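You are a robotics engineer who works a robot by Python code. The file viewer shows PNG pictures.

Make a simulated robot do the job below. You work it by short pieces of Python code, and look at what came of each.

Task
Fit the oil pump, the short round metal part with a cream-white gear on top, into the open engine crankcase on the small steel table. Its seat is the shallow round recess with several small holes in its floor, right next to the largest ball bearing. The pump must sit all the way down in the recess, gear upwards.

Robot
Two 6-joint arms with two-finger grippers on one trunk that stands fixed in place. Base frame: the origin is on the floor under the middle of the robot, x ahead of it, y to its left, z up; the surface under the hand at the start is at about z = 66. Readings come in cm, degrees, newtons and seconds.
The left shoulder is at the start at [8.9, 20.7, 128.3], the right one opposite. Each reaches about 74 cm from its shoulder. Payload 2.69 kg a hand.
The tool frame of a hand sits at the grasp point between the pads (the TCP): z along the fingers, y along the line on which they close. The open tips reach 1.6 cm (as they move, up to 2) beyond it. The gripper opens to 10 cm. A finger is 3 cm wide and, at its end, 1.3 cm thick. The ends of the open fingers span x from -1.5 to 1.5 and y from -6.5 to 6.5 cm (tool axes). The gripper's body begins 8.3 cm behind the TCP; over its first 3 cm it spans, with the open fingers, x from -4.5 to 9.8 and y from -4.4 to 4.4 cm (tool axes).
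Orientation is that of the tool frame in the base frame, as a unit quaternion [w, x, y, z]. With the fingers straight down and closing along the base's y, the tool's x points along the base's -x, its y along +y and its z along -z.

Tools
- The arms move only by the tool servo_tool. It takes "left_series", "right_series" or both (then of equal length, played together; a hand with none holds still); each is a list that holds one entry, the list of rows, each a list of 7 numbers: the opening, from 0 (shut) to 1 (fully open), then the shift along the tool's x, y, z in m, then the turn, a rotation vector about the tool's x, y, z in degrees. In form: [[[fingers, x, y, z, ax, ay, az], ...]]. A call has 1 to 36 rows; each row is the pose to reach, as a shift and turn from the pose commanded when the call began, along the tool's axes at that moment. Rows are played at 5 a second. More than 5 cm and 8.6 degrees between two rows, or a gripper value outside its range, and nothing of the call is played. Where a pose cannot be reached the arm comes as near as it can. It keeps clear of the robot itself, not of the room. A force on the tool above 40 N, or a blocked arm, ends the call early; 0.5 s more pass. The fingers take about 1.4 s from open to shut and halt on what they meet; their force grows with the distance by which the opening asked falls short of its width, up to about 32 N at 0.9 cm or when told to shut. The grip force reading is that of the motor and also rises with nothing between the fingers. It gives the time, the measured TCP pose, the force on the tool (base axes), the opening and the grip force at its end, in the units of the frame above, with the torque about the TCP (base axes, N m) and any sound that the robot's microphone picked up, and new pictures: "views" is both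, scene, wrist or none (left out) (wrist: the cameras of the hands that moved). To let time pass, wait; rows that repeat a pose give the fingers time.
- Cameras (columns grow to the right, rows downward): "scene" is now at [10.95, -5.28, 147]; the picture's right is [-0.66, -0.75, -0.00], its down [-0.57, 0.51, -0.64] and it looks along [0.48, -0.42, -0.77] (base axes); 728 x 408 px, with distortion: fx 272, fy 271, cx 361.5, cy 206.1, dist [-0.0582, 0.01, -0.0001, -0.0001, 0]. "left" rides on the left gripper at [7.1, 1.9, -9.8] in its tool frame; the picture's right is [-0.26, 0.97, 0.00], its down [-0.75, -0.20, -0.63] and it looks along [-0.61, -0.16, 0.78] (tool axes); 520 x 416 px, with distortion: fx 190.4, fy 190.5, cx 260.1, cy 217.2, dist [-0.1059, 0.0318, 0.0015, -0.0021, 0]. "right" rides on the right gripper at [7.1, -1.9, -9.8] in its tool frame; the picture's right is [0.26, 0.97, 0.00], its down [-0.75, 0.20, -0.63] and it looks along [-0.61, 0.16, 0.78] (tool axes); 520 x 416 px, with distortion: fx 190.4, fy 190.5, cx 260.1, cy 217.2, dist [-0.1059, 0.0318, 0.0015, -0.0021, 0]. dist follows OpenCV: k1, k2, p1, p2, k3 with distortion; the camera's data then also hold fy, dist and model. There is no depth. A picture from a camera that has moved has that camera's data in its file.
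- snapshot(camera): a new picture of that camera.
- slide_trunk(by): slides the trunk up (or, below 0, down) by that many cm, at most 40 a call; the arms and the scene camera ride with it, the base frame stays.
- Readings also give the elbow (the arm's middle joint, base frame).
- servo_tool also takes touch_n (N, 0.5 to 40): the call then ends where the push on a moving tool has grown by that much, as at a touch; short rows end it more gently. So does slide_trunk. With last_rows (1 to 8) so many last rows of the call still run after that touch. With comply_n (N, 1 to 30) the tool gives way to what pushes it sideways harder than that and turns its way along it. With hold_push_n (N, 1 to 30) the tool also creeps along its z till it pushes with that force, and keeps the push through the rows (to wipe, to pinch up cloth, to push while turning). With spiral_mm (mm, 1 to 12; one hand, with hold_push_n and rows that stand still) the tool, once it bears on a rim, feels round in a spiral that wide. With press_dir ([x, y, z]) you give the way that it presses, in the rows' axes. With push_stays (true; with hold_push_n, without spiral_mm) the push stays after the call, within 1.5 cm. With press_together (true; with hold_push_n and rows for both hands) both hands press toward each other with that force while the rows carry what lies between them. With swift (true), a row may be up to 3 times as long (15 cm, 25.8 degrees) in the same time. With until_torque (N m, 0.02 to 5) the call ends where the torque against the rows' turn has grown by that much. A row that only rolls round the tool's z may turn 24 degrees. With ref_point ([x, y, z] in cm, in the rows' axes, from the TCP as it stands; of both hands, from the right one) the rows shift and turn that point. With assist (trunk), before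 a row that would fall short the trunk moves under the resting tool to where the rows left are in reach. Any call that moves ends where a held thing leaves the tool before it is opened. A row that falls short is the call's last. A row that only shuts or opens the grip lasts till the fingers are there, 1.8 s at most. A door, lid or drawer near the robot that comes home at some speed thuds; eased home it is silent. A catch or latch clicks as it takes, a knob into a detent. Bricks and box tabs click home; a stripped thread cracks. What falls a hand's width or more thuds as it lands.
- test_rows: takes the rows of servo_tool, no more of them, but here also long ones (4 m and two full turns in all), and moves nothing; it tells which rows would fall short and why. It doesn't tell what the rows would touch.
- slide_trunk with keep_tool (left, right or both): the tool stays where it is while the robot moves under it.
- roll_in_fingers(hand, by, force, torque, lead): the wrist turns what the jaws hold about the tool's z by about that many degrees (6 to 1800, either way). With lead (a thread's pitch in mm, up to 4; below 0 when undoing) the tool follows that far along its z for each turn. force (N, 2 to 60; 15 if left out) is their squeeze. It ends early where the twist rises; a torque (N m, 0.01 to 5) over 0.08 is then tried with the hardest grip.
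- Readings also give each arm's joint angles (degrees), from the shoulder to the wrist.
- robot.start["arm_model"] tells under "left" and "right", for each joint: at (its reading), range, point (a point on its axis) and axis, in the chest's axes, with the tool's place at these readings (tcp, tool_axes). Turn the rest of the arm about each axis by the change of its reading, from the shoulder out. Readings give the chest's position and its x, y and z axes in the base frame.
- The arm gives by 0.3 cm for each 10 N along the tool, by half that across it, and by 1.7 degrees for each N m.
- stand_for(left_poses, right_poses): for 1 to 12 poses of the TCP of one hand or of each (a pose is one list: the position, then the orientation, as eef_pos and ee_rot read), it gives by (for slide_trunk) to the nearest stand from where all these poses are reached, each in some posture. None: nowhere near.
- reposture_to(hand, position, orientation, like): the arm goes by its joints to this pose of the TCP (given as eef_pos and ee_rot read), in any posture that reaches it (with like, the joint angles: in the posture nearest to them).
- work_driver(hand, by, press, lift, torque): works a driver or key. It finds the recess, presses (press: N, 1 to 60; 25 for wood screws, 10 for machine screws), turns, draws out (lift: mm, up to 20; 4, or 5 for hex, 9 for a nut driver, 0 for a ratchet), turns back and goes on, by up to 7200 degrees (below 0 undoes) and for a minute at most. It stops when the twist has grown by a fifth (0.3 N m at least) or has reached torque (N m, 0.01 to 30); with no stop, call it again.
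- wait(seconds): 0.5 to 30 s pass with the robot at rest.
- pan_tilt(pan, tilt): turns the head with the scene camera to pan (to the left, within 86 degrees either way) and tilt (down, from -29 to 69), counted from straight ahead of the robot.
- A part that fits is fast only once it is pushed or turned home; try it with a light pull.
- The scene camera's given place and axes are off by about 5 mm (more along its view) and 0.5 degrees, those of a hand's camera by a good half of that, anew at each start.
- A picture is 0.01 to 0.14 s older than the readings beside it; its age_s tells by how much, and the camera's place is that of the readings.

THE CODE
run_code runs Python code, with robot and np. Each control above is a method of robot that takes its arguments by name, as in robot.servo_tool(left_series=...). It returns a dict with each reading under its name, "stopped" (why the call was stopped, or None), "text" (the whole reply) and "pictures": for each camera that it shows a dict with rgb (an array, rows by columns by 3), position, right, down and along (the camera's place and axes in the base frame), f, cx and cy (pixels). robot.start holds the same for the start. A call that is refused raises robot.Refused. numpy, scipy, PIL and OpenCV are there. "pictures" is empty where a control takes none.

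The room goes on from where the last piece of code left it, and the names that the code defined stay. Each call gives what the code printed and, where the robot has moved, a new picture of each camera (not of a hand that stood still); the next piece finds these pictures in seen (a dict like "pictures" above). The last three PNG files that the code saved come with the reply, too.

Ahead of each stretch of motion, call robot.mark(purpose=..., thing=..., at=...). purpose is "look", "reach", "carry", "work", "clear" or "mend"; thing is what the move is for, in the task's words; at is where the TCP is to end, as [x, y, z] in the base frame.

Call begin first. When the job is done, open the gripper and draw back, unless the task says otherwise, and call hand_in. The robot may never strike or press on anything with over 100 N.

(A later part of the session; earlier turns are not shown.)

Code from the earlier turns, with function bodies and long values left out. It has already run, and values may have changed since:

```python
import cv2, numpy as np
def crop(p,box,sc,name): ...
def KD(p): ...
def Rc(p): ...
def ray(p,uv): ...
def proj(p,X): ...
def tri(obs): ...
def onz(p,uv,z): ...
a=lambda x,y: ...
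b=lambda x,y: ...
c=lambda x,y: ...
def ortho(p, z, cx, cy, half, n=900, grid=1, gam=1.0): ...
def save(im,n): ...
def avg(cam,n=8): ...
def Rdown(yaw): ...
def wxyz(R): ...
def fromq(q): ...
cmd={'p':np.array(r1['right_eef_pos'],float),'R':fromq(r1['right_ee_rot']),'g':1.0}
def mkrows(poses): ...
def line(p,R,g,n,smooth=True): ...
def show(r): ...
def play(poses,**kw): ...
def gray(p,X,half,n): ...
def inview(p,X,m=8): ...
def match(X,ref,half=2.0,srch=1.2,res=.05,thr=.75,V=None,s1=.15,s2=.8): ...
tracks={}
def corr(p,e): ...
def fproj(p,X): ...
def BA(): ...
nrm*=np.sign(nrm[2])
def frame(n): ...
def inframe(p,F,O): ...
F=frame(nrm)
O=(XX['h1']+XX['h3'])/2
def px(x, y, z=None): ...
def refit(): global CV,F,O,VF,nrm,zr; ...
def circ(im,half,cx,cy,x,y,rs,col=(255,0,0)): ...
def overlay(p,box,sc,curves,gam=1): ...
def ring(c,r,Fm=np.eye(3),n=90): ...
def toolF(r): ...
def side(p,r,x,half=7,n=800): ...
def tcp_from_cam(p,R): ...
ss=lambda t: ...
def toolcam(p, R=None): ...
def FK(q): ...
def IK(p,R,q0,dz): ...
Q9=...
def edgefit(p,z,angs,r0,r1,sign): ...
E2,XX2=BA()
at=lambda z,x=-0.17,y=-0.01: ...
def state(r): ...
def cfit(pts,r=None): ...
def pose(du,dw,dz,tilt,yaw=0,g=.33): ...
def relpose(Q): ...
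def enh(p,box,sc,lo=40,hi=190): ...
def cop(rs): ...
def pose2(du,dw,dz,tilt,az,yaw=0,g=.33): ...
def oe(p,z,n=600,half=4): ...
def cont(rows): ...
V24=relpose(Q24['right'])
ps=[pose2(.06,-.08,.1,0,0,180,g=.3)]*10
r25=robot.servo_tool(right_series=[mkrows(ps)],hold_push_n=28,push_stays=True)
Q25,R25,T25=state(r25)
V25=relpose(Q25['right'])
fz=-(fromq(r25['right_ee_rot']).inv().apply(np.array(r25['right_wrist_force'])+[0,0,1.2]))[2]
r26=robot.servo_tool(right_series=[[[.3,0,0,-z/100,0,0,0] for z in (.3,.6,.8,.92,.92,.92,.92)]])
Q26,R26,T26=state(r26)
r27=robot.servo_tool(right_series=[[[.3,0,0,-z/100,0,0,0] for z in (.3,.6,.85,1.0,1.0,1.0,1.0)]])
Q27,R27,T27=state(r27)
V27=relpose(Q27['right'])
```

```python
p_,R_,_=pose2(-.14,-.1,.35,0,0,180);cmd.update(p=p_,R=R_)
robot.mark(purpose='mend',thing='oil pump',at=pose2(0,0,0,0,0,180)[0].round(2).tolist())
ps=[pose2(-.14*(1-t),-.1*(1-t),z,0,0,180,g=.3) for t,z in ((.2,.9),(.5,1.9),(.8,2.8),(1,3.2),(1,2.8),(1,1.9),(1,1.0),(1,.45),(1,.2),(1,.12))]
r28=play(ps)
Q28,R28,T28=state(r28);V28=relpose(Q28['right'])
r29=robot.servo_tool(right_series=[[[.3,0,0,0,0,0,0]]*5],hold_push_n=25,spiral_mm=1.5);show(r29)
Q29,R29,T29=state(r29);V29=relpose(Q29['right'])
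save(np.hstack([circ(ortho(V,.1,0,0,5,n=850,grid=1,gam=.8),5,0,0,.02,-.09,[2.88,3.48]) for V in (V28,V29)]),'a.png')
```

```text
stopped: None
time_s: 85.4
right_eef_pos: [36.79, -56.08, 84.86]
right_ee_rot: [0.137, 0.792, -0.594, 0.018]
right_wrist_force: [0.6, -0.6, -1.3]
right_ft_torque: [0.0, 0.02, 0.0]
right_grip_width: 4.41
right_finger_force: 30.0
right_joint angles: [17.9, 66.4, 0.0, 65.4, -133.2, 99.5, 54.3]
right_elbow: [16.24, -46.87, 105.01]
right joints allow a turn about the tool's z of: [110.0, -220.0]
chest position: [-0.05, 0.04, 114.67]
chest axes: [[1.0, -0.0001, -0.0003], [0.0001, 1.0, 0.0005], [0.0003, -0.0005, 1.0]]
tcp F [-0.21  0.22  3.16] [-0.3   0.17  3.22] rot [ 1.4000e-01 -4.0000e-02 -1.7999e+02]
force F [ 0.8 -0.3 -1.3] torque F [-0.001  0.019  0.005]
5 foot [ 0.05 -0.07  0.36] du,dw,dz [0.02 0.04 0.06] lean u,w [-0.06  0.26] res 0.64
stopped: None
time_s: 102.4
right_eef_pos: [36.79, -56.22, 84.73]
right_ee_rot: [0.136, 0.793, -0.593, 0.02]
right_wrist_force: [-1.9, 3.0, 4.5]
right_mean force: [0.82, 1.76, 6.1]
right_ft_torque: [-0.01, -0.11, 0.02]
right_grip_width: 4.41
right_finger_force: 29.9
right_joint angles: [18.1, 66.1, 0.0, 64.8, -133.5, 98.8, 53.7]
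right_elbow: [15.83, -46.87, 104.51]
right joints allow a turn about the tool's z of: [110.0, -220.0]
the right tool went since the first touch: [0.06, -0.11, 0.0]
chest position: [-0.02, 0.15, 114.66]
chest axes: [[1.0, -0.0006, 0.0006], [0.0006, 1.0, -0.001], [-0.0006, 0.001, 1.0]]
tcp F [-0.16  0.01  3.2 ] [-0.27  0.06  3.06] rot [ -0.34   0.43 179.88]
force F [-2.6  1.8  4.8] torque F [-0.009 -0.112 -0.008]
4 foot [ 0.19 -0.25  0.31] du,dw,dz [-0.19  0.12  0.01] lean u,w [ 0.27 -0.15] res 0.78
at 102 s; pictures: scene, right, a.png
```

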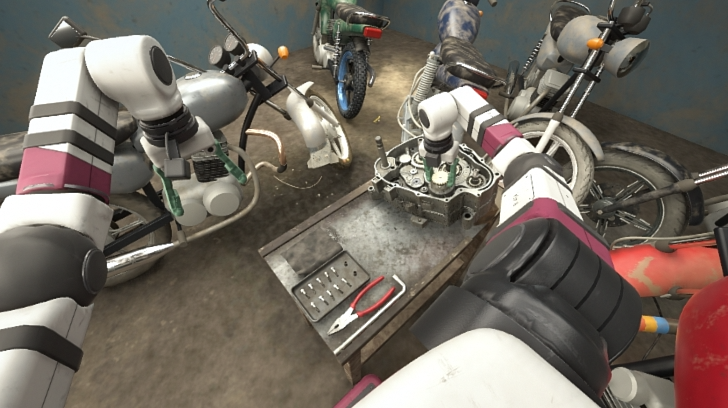

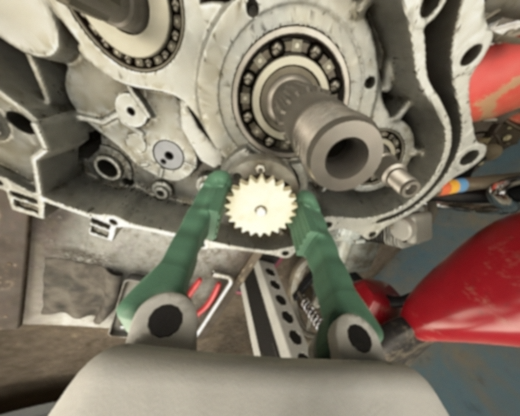

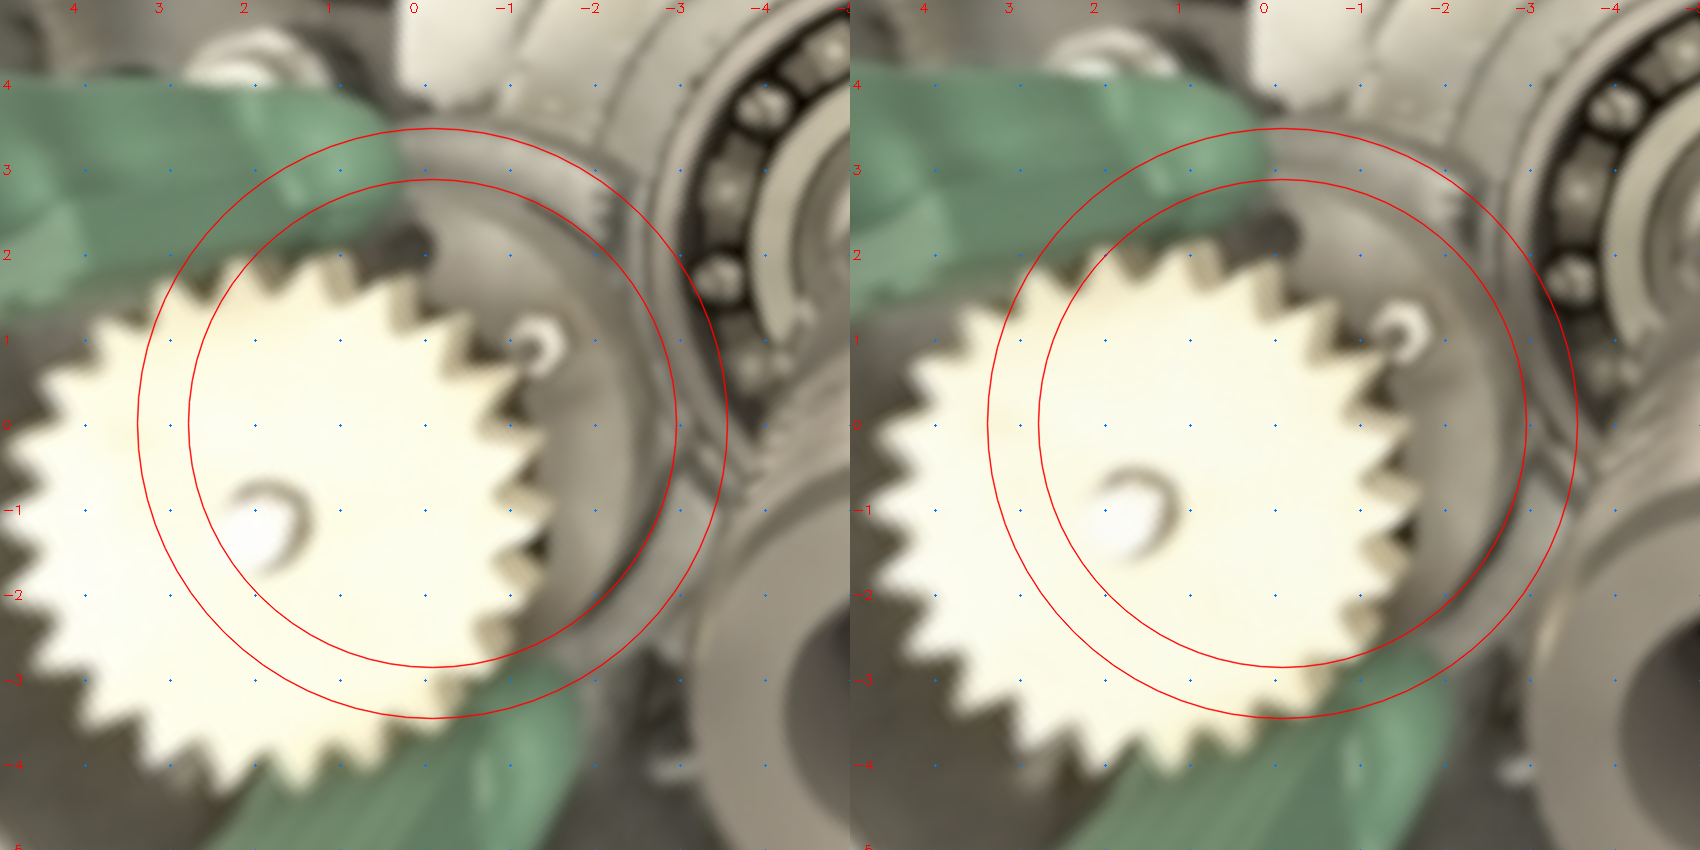

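```python
p_,R_,_=pose2(-.48,.35,-.3,0,0,180);cmd.update(p=p_,R=R_)
ps=[pose2(-.48+.68*t,.35-.72*t,z,4.5*t,118,180,g=.3) for t,z in ((.2,.15),(.5,.35),(.8,.42),(1,.42),(1,.3),(1,.18),(1,.06),(1,-.06),(1,-.18),(1,-.3),(1,-.42),(1,-.54))]
r30=robot.servo_tool(right_series=[mkrows(ps[:4])]);cmd.update(p=ps[3][0],R=ps[3][1])
Q30,R30,T30=state(r30);V30=relpose(Q30['right'])
r31=robot.servo_tool(right_series=[[[.3,0,0,0,0,0,0]]*7],hold_push_n=9,push_stays=True);show(r31);cop([r31])
Q31,R31,T31=state(r31);V31=relpose(Q31['right'])
save(np.hstack([circ(ortho(V,.1,0,0,5,n=850,grid=1,gam=.8),5,0,0,.02,-.09,[2.88,3.48]) for V in (V30,V31)]),'a.png')
```

```text
tcp F [-0.75  0.45  3.54] [-0.8   0.42  3.48] rot [  -3.34    6.22 -179.84]
force F [ 0.1  1.2 -1.2] torque F [-0.017  0.005 -0.022]
4 foot [-0.67  0.08  0.67] du,dw,dz [ 0.38 -0.61  0.37] lean u,w [-1.98  4.23] res 0.64
stopped: None
time_s: 105.0
right_eef_pos: [36.31, -55.8, 84.99]
right_ee_rot: [0.152, 0.788, -0.597, -0.011]
right_wrist_force: [0.9, 1.3, 7.4]
right_mean force: [0.82, 0.43, 5.47]
right_still pressing with: 9
right_ft_torque: [-0.05, -0.24, 0.04]
right_grip_width: 4.41
right_finger_force: 29.7
right_joint angles: [20.5, 64.9, 0.0, 62.6, -136.5, 103.5, 52.6]
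right_elbow: [17.15, -46.55, 104.53]
right joints allow a turn about the tool's z of: [120.0, -220.0]
chest position: [-0.0, 0.16, 114.66]
chest axes: [[1.0, 0.0003, 0.0005], [-0.0003, 1.0, -0.0016], [-0.0005, 0.0016, 1.0]]
f tool [ 0.9  0.8 -6.6] tq Ncm [21.9 11.5  2.6] cop u,w [ 1.4  -3.83]
tcp F [-0.71  0.44  3.37] [-0.8   0.41  3.34] rot [  -2.45    5.3  -179.84]
force F [-0.1 -0.5  7.5] torque F [-0.047 -0.243 -0.025]
4 foot [-0.59  0.13  0.5 ] du,dw,dz [ 0.4  -0.51  0.2 ] lean u,w [-1.61  3.8 ] res 0.63
at 105 s; pictures: scene, right, a.png
```

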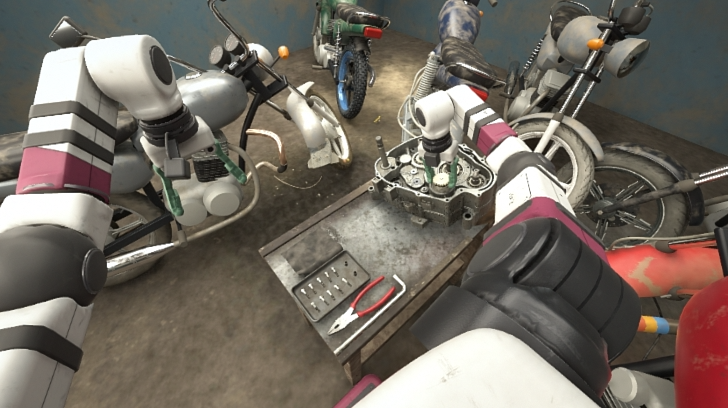

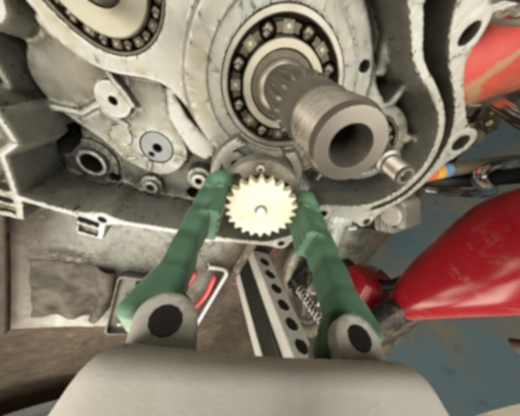

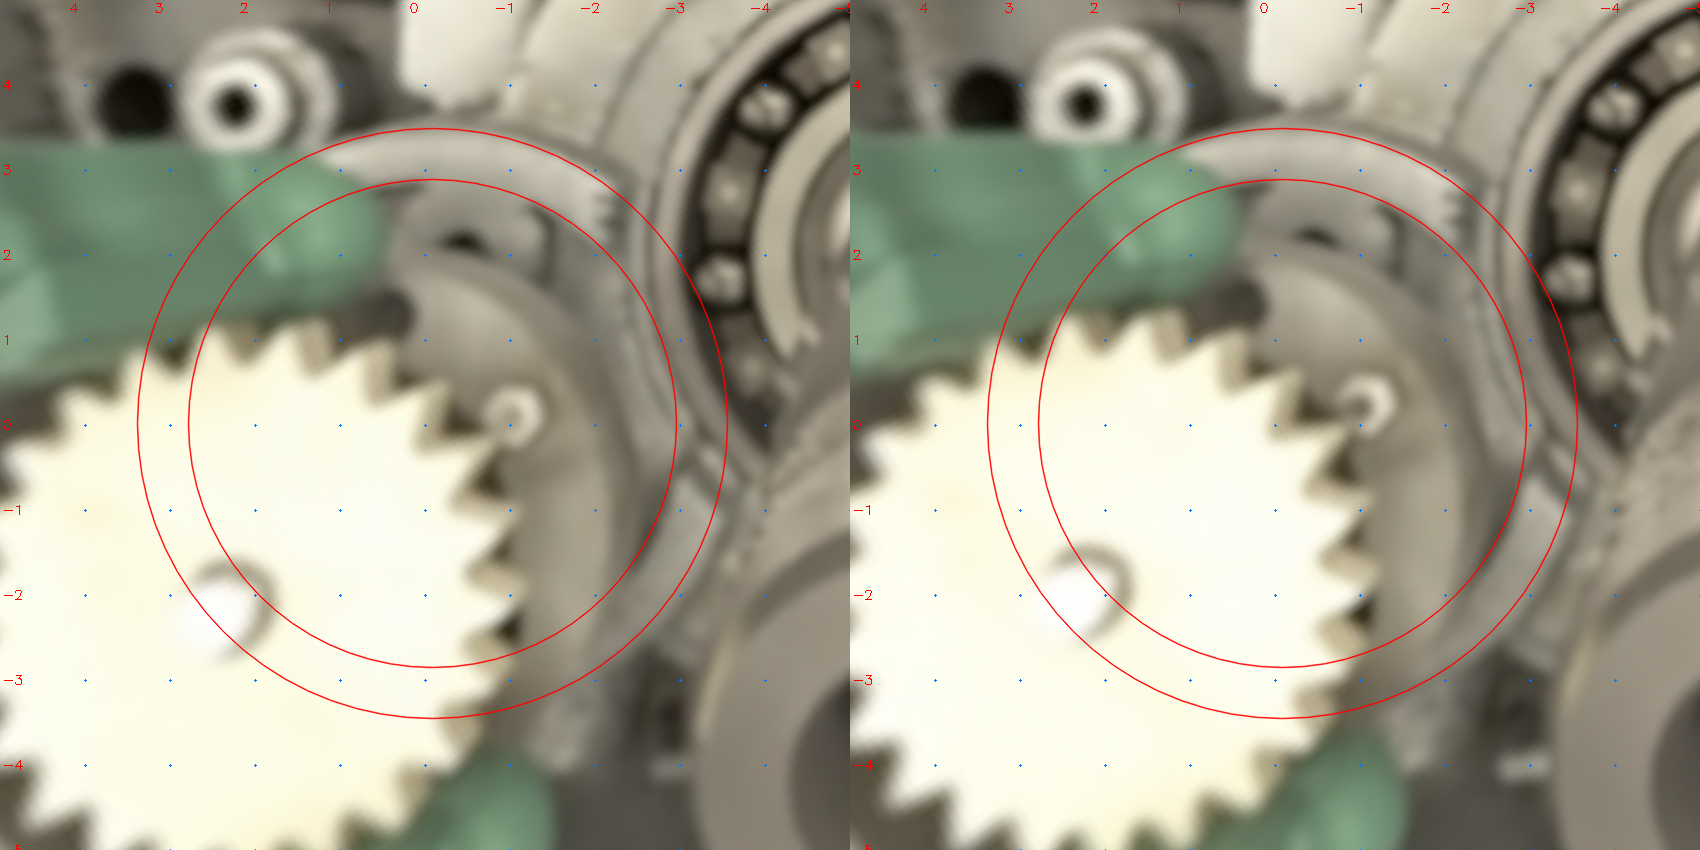

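```python
p_,R_,_=pose2(.40,-.65,-.25,4.5,118,180);cmd.update(p=p_,R=R_)
robot.mark(purpose='carry',thing='oil pump',at=pose2(0,0,0,0,0,180)[0].round(2).tolist())
ps=[pose2(.4-.38*t,-.65*(1-t),z,4.5*(1-t),118,180,g=.3) for t,z in ((.1,.2),(.45,.33),(.8,.28),(1,.18))]
r32=play(ps)
Q32,R32,T32=state(r32);V32=relpose(Q32['right'])
save(np.hstack([circ(ortho(V,.1,0,0,5,n=850,grid=1,gam=.8),5,0,0,.02,-.09,[2.88,3.48]) for V in (V28,V32)]),'a.png')
```

```text
stopped: None
time_s: 106.0
right_eef_pos: [36.78, -56.03, 85.1]
right_ee_rot: [0.139, 0.793, -0.593, 0.016]
right_wrist_force: [-0.5, 0.7, -0.7]
right_ft_torque: [0.01, 0.0, 0.01]
right_grip_width: 4.41
right_finger_force: 29.6
right_joint angles: [18.0, 66.3, 0.0, 65.9, -133.5, 100.1, 54.5]
right_elbow: [16.03, -47.11, 104.64]
right joints allow a turn about the tool's z of: [110.0, -220.0]
chest position: [0.05, -0.15, 114.55]
chest axes: [[1.0, -0.0004, -0.0001], [0.0004, 1.0, 0.0005], [0.0001, -0.0005, 1.0]]
tcp F [-0.4   0.16  3.32] [-0.34  0.16  3.46] rot [-9.0000e-02 -4.3000e-01  1.7981e+02]
force F [-0.4  0.8 -0.6] torque F [ 0.009 -0.002  0.011]
5 foot [ 0.01 -0.05  0.52] du,dw,dz [0.05 0.01 0.22] lean u,w [0.1  0.54] res 0.68
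at 106 s; pictures: scene, right, a.png
```

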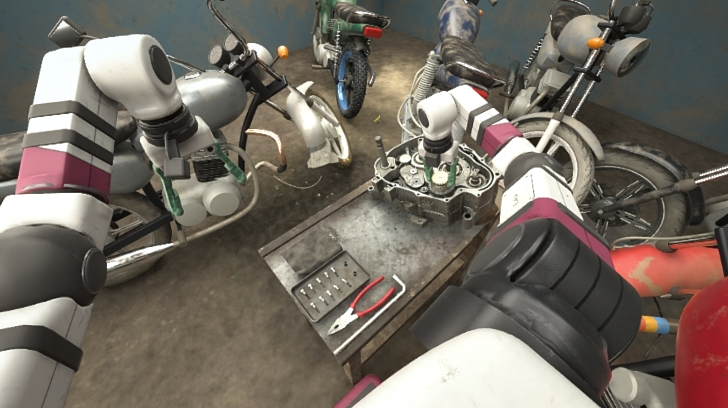

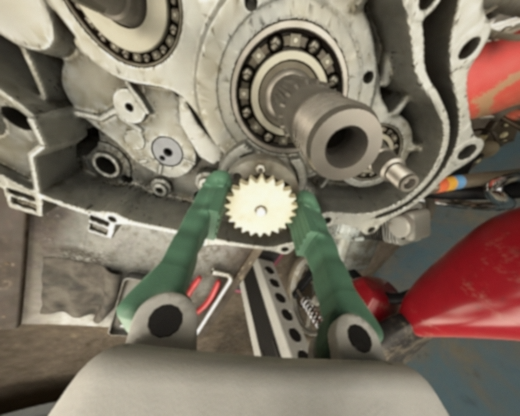

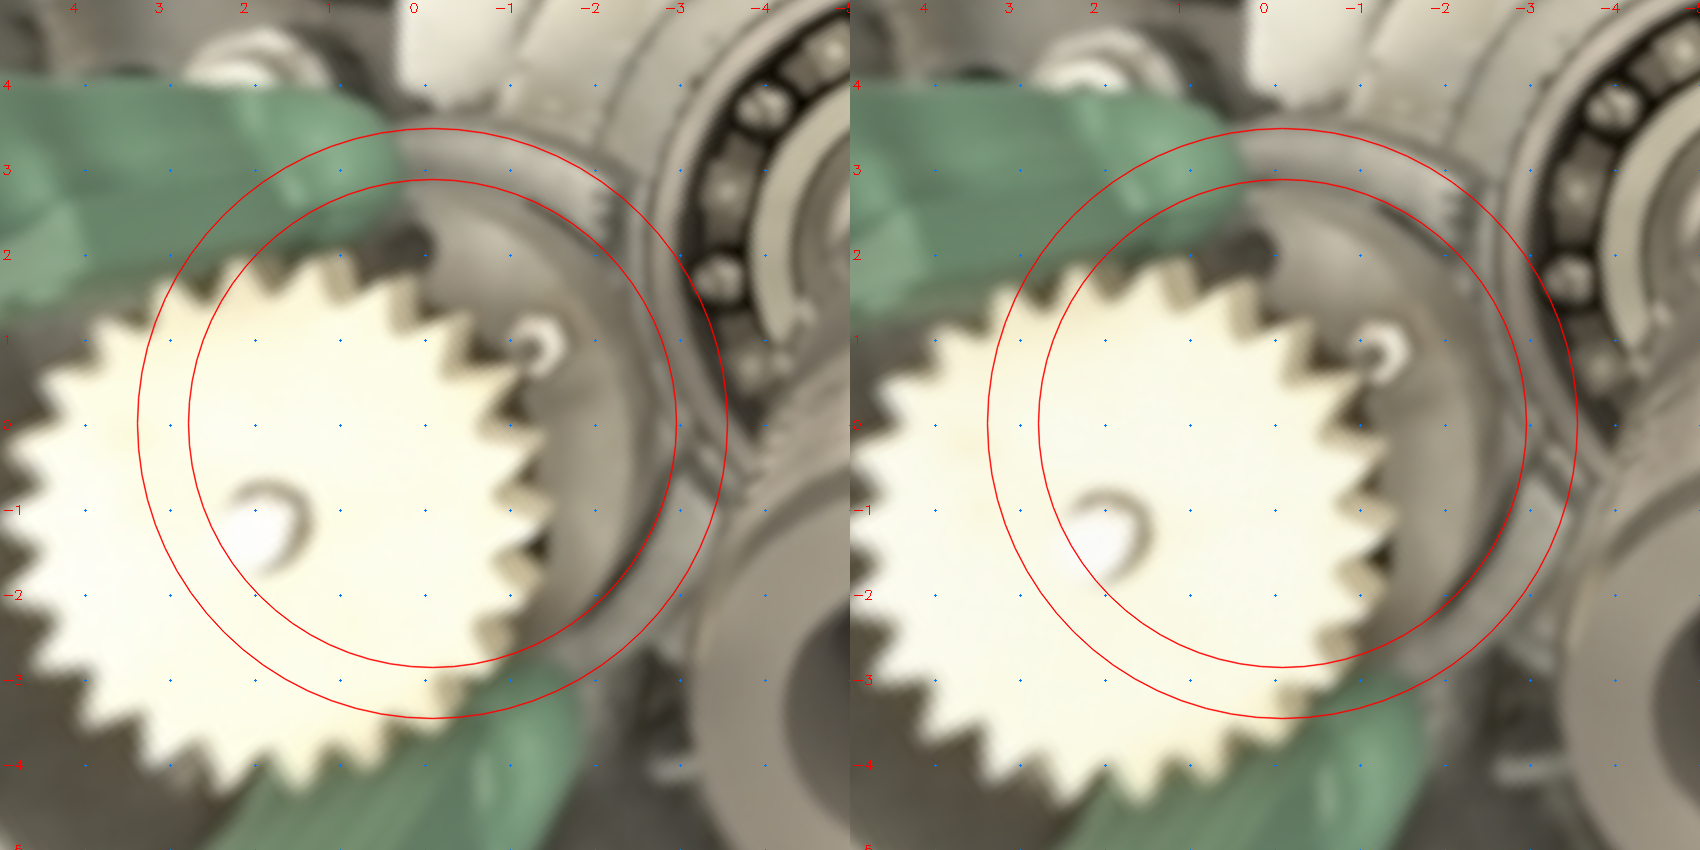

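```python
ps=[pose2(-.01,-.01,z,.45,-60,180,g=.3) for z in (.05,-.1,-.4,-.8,-1.2,-1.2,-1.2,-.8,-.4,-.1,-.1,-.1)]
r33=play(ps)
Q33,R33,T33=state(r33);V33=relpose(Q33['right'])
save(np.hstack([circ(ortho(V,.1,0,0,5,n=850,grid=1,gam=.8),5,0,0,.02,-.09,[2.88,3.48]) for V in (V32,V33)]),'a.png')
```

```text
stopped: None
time_s: 108.5
right_eef_pos: [36.73, -56.16, 84.94]
right_ee_rot: [0.135, 0.792, -0.594, 0.022]
right_wrist_force: [0.2, 0.8, 0.6]
right_mean force: [0.6, 1.29, 0.95]
right_ft_torque: [-0.01, -0.06, 0.0]
right_grip_width: 4.41
right_finger_force: 29.8
right_joint angles: [17.1, 66.6, 0.0, 66.2, -132.7, 98.7, 54.8]
right_elbow: [15.65, -47.06, 104.97]
right joints allow a turn about the tool's z of: [110.0, -220.0]
chest position: [0.01, 0.04, 114.56]
chest axes: [[1.0, -0.0004, -0.0002], [0.0004, 1.0, -0.0001], [0.0002, 0.0001, 1.0]]
tcp F [-0.39  0.17  3.32] [-0.36  0.07  3.27] rot [   0.5    -0.76 -179.93]
force F [0.1 0.6 0.8] torque F [-0.008 -0.058 -0.016]
3 foot [-0.04 -0.23  0.31] du,dw,dz [-0.1  -0.1   0.01] lean u,w [ 0.65 -0.6 ] res 1.12
at 109 s; pictures: scene, a.png
```

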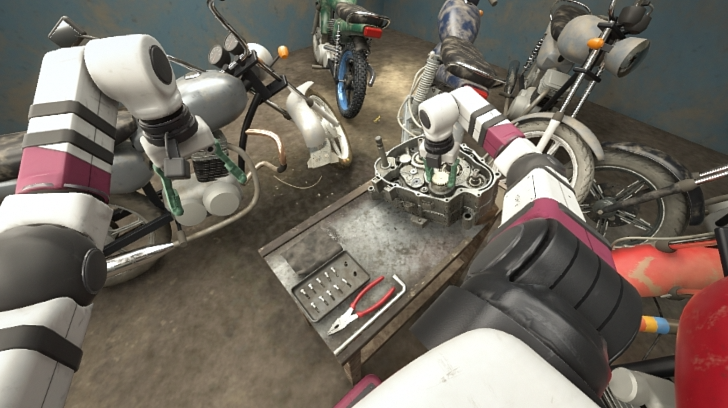

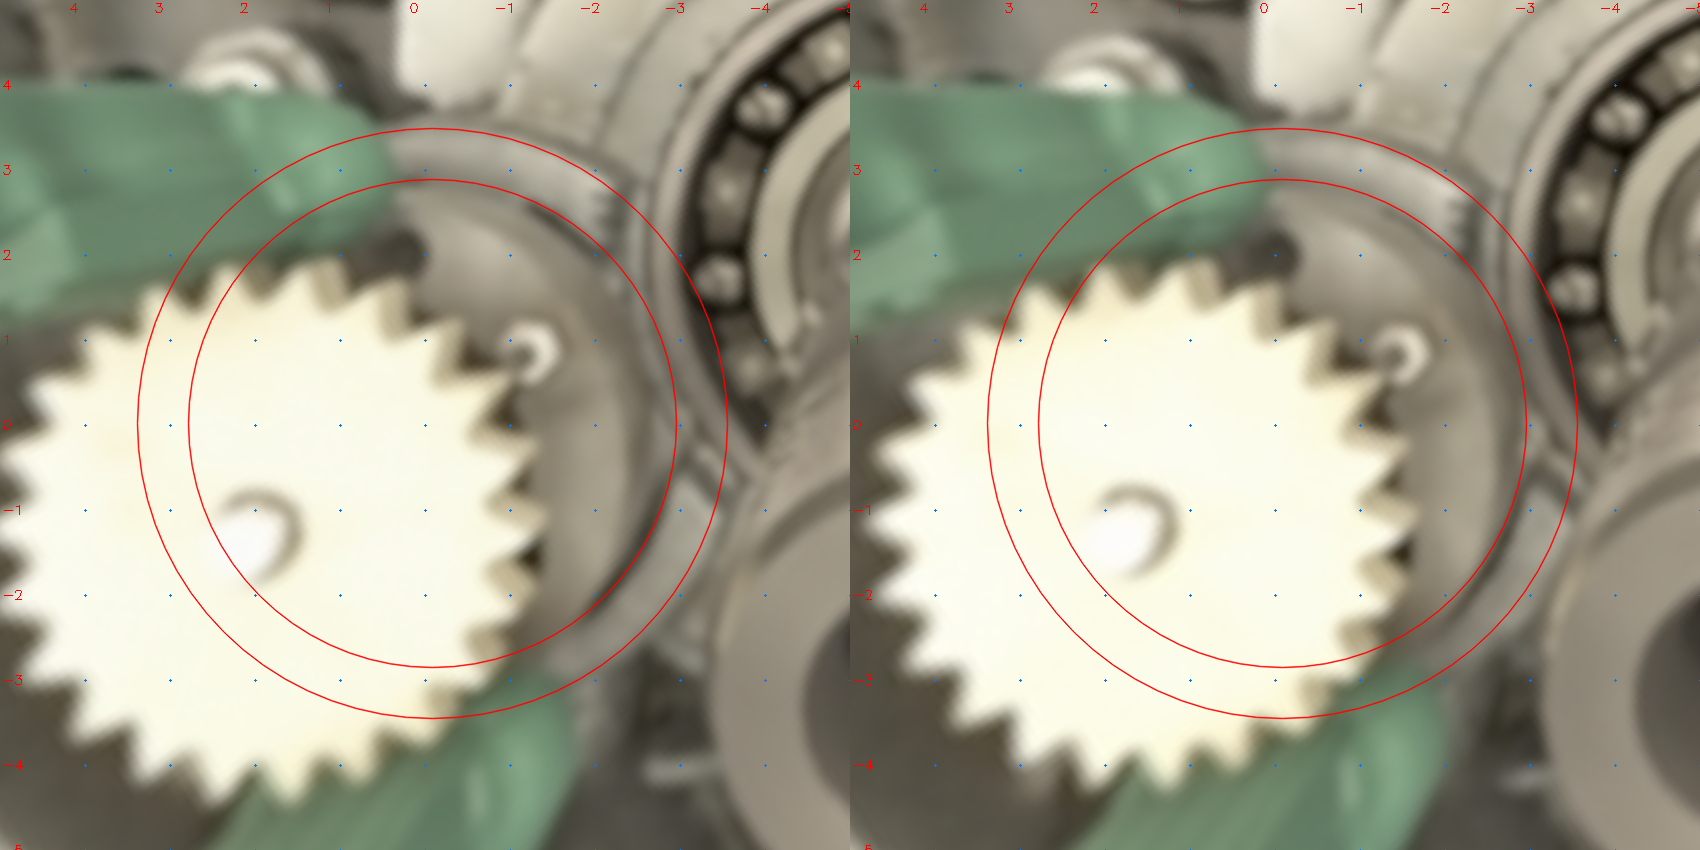

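```python
robot.mark(purpose='clear',thing='oil pump',at=(O+16*nrm).round(2).tolist())
ps=[pose2(-.01,-.01,z,.45,-60,180,g=g_) for z,g_ in ((-.08,.42),(-.03,.47),(0,.52),(0,.52),(0,.52))]
r34=play(ps)
Q34,R34,T34=state(r34);V34=relpose(Q34['right'])
save(np.hstack([circ(ortho(V,.1,0,0,5,n=850,grid=1,gam=.8),5,0,0,.02,-.09,[2.88,3.48]) for V in (V33,V34)]),'a.png')
```

```text
stopped: None
time_s: 110.1
right_eef_pos: [36.77, -56.02, 84.84]
right_ee_rot: [0.136, 0.792, -0.594, 0.022]
right_wrist_force: [0.4, -0.8, 0.1]
right_mean force: [0.02, 0.2, -0.17]
right_ft_torque: [0.01, 0.02, -0.01]
right_grip_width: 5.24
right_finger_force: 0.0
right_joint angles: [17.2, 66.5, 0.0, 66.4, -132.9, 98.9, 55.0]
right_elbow: [15.65, -47.06, 104.97]
right joints allow a turn about the tool's z of: [110.0, -220.0]
chest position: [0.01, 0.0, 114.57]
chest axes: [[1.0, 0.0, -0.0002], [0.0, 1.0, 0.0003], [0.0002, -0.0003, 1.0]]
tcp F [-0.36  0.25  3.22] [-0.32  0.23  3.21] rot [   0.6    -0.61 -179.93]
force F [ 0.4 -0.8 -0. ] torque F [ 0.011  0.022 -0.004]
4 foot [ 0.08 -0.08  0.31] du,dw,dz [0.   0.07 0.01] lean u,w [ 0.46 -0.23] res 0.85
at 110 s; pictures: scene, right, a.png
```

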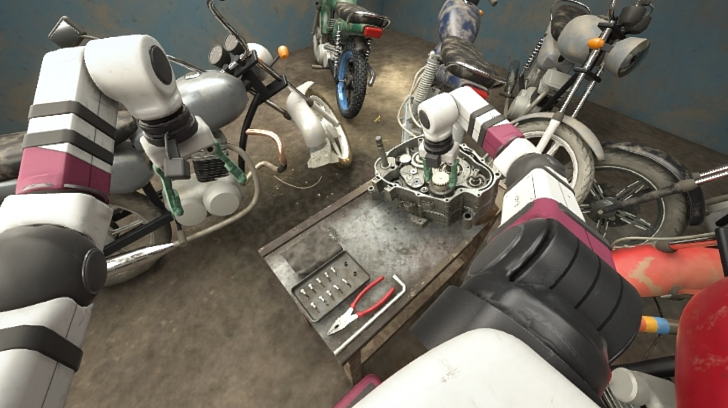

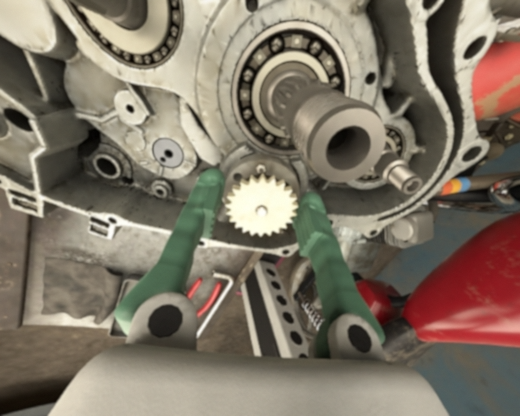

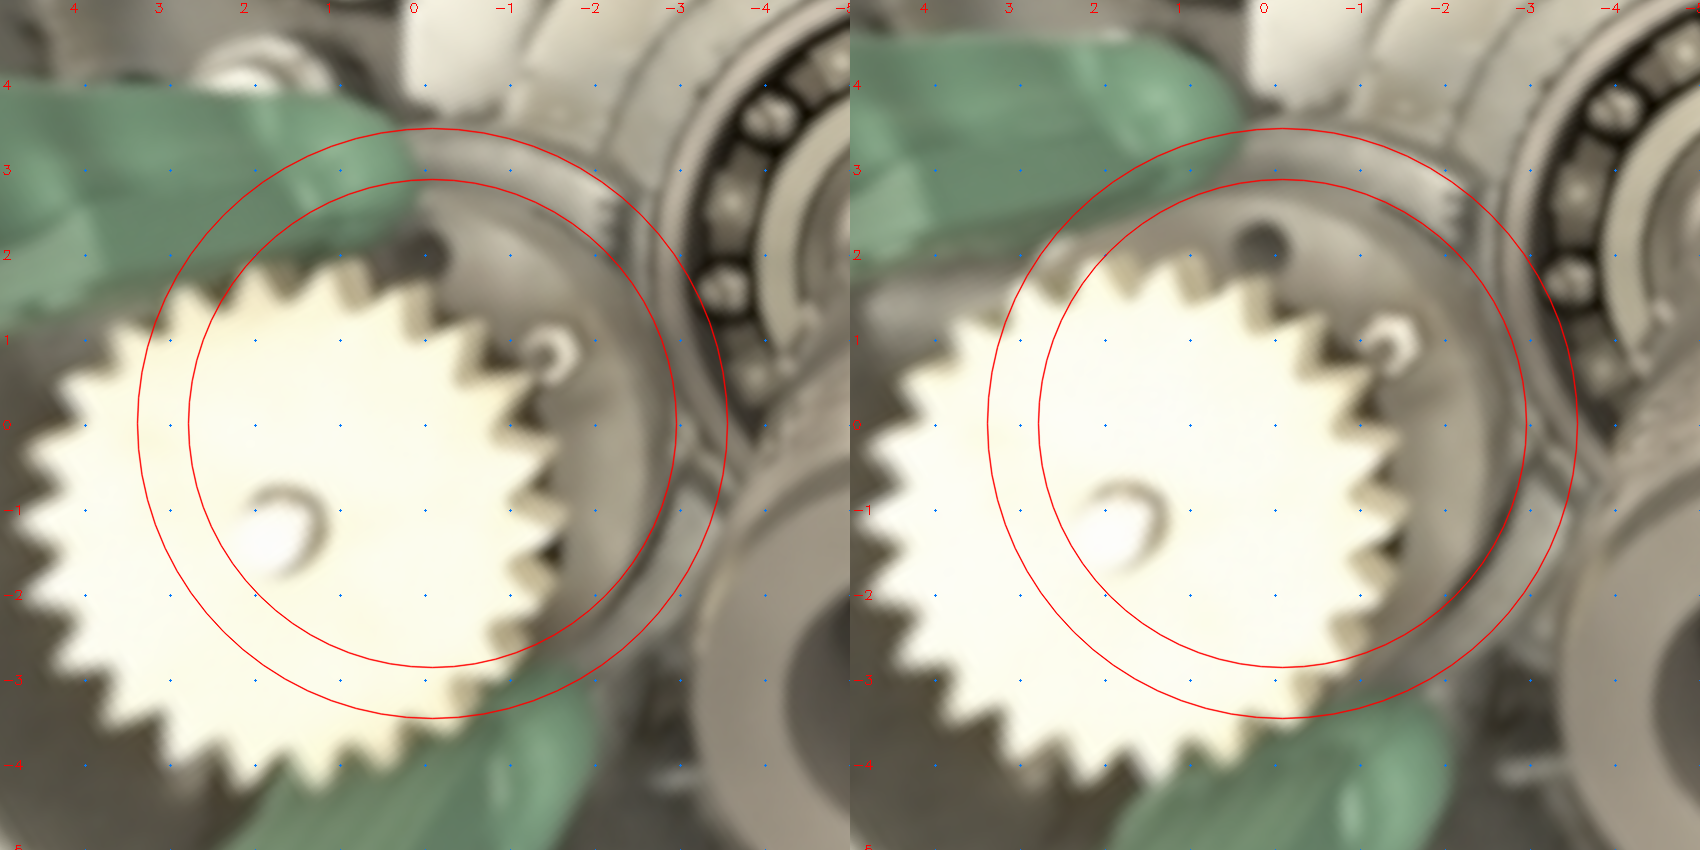

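```python
ps=[pose2(-.01,-.01,9.5*ss(i/10),.45,-60,180,g=.52+.38*(i/10)**1.3) for i in range(1,11)]
t=robot.test_rows(right_series=[mkrows(ps)]);print(t['text'])
r35=play(ps)
Q35,R35,T35=state(r35);V35=relpose(Q35['right'])
r36=robot.wait(seconds=3)
Q36,R36,T36=state(r36);V36=dict(V35);V36['rgb']=Q36['right']['rgb']
save(np.hstack([circ(ortho(V,.1,0,0,5,n=850,grid=1,gam=.8),5,0,0,.02,-.09,[2.88,3.48]) for V in (V35,V36)]),'a.png')
save(np.hstack([circ(ortho(V,2.9,0,0,5,n=700,grid=1,gam=1),5,0,0,.02,-.09,[2.4]) for V in (inframe(corr(Q36['scene'],E2['scene']),F,O),V36)]),'b.png')
save(np.hstack([overlay(Q['scene'],(250,120,520,370),3,[]) for Q in (Q9,Q36)]),'c.png')
```

```text
every row is in reach
stopped: None
time_s: 112.4
right_eef_pos: [37.99, -53.65, 94.03]
right_ee_rot: [0.135, 0.793, -0.594, 0.022]
right_wrist_force: [-0.2, 0.4, -0.1]
right_ft_torque: [0.01, 0.02, 0.02]
right_grip_width: 8.97
right_finger_force: 0.0
right_joint angles: [25.0, 72.8, 0.0, 73.0, -128.0, 112.4, 58.5]
right_elbow: [17.23, -47.64, 108.8]
right joints allow a turn about the tool's z of: [110.0, -230.0]
chest position: [-0.0, 0.0, 114.57]
chest axes: [[1.0, 0.0, -0.0001], [0.0, 1.0, 0.0002], [0.0001, -0.0002, 1.0]]
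tcp F [-0.39  0.28 12.54] [-0.39  0.33 12.78] rot [   0.49   -0.78 -179.99]
force F [-0.2  0.4 -0. ] torque F [0.007 0.015 0.025]
6 foot [-0.05 -0.07  9.81] du,dw,dz [ 0.05 -0.06  9.51] lean u,w [ 0.42 -0.61] res 0.98
tcp F [-0.37  0.27 12.5 ] [-0.39  0.33 12.75] rot [   0.49   -0.78 -179.99]
force F [ 0.2  0.1 -0.1] torque F [0.029 0.029 0.011]
at 115 s; pictures: scene, right, a.png, b.png, c.png
```

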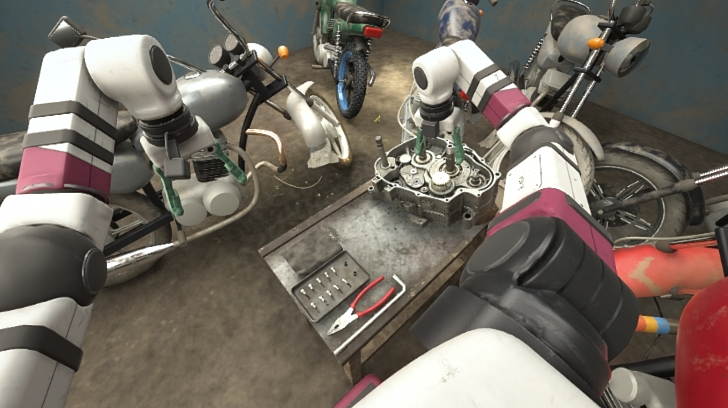

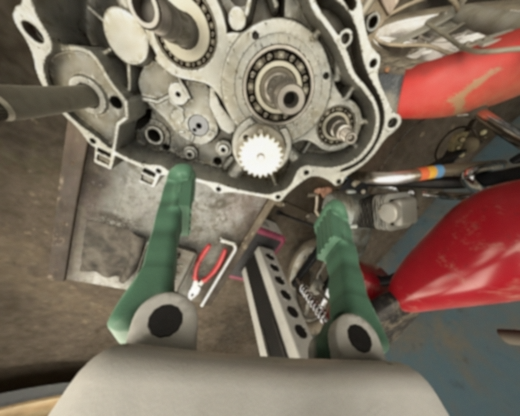

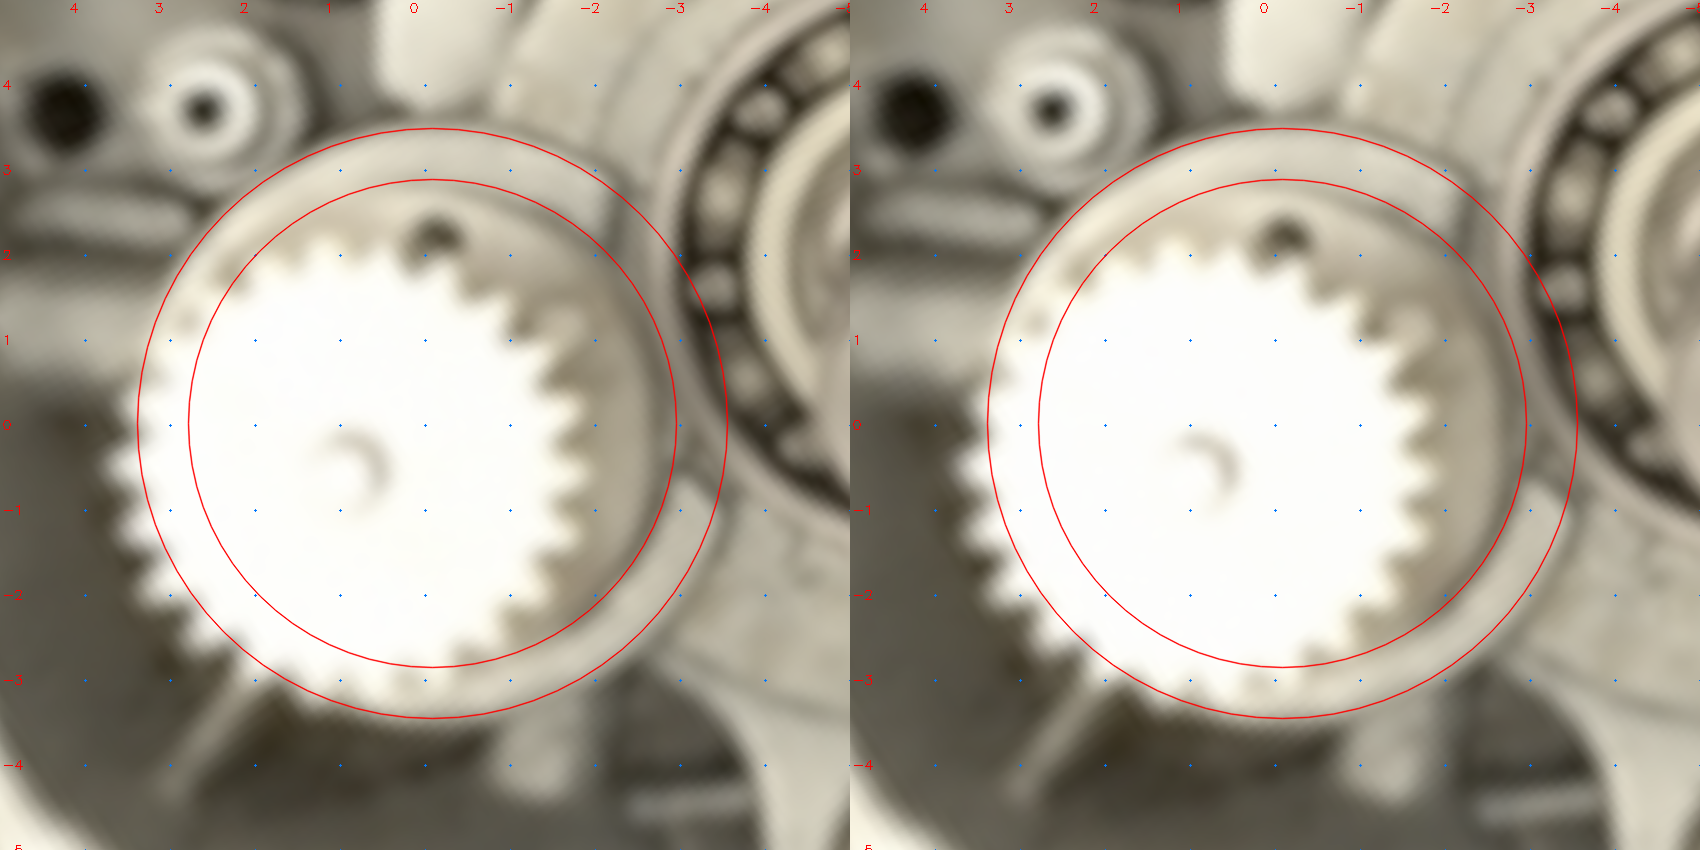

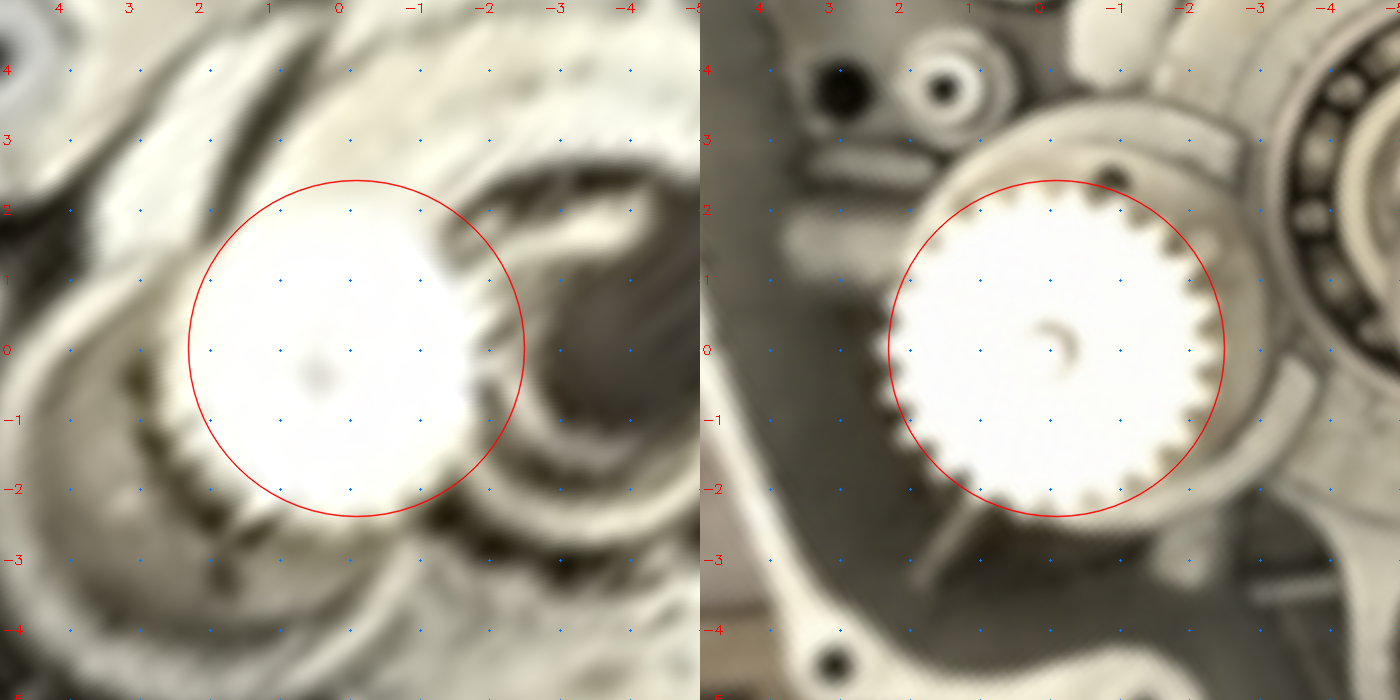

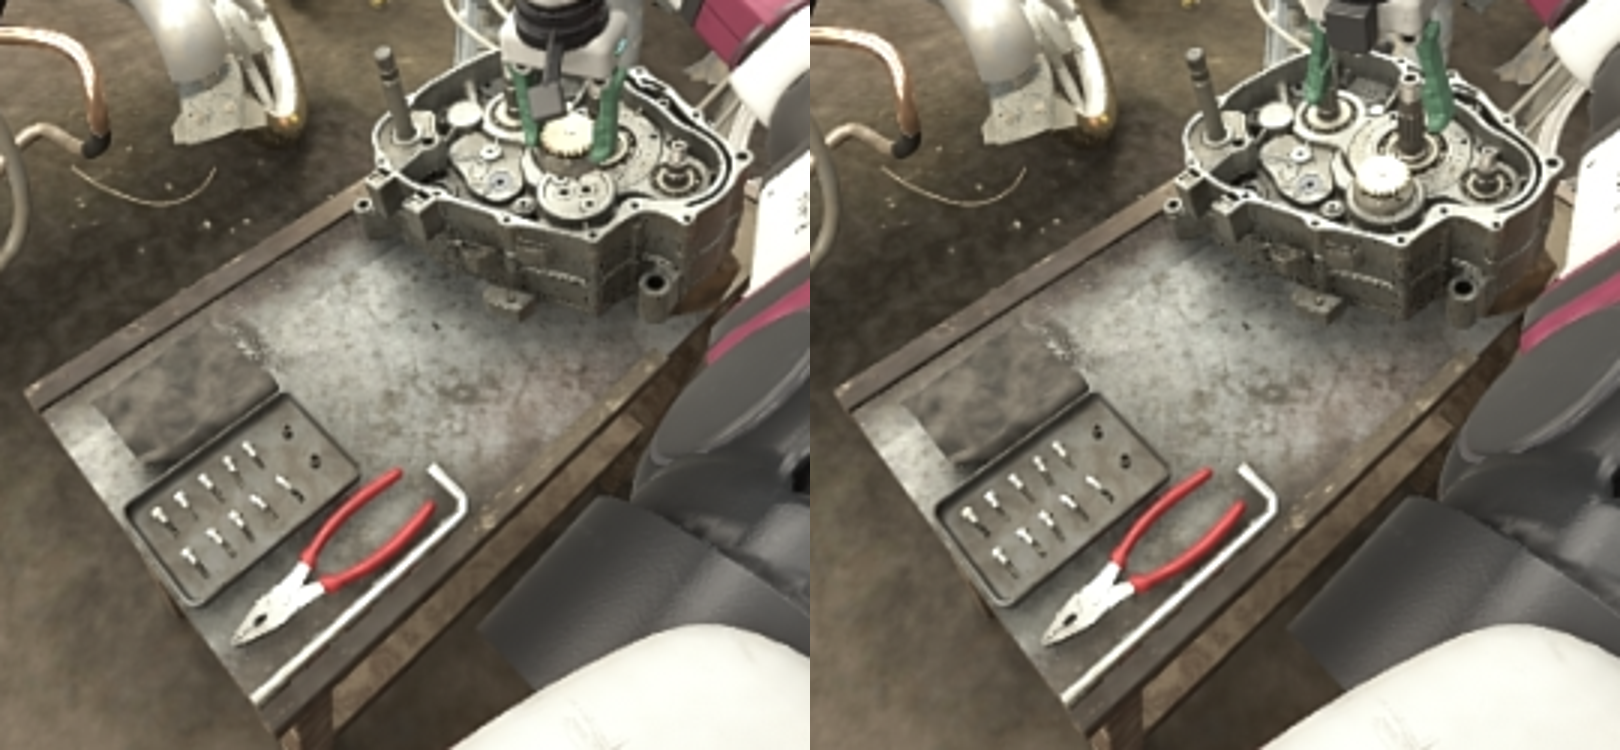

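```python
def regscene(Q):
    V=inframe(corr(Q,E2['scene']),F,O);ref=inframe(corr(Q9['scene'],E2['scene']),F,O);d=[]
    for k in ('rim1','rim2','rim3','rim4'):
        X=F@(XX2[k]-O);Xr=onz(ref,tracks[k][1]['s9'],X[2]);o=match(Xr,'a',half=.8,srch=.7,res=.04,thr=.7,V={'a':ref,'b':V},s1=.1,s2=.6)
        if 'b' in o:d.append(onz(V,o['b'],X[2])-X)
    V['position']=V['position']-np.median(d,0);return V
save(np.hstack([circ(ortho(regscene(Q['scene']),2.8,0,0.5,5,n=600,grid=1,gam=3),5,0,.5,.02,-.09,[2.4]) for Q in (Q25,Q34,Q36)]),'a.png')
```

```text
at 115 s; pictures: a.png
```

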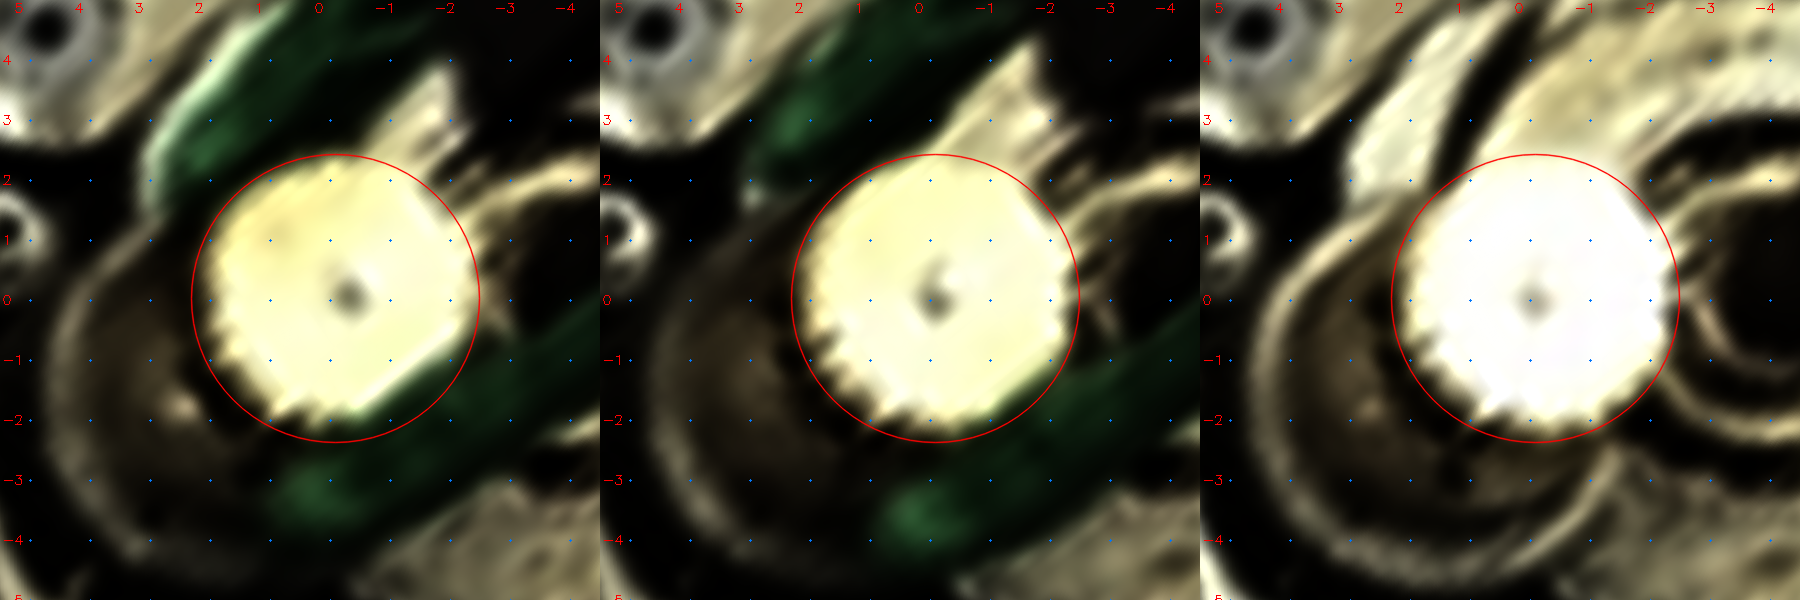

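Request:
hand_in()

```text
Handed in.
```

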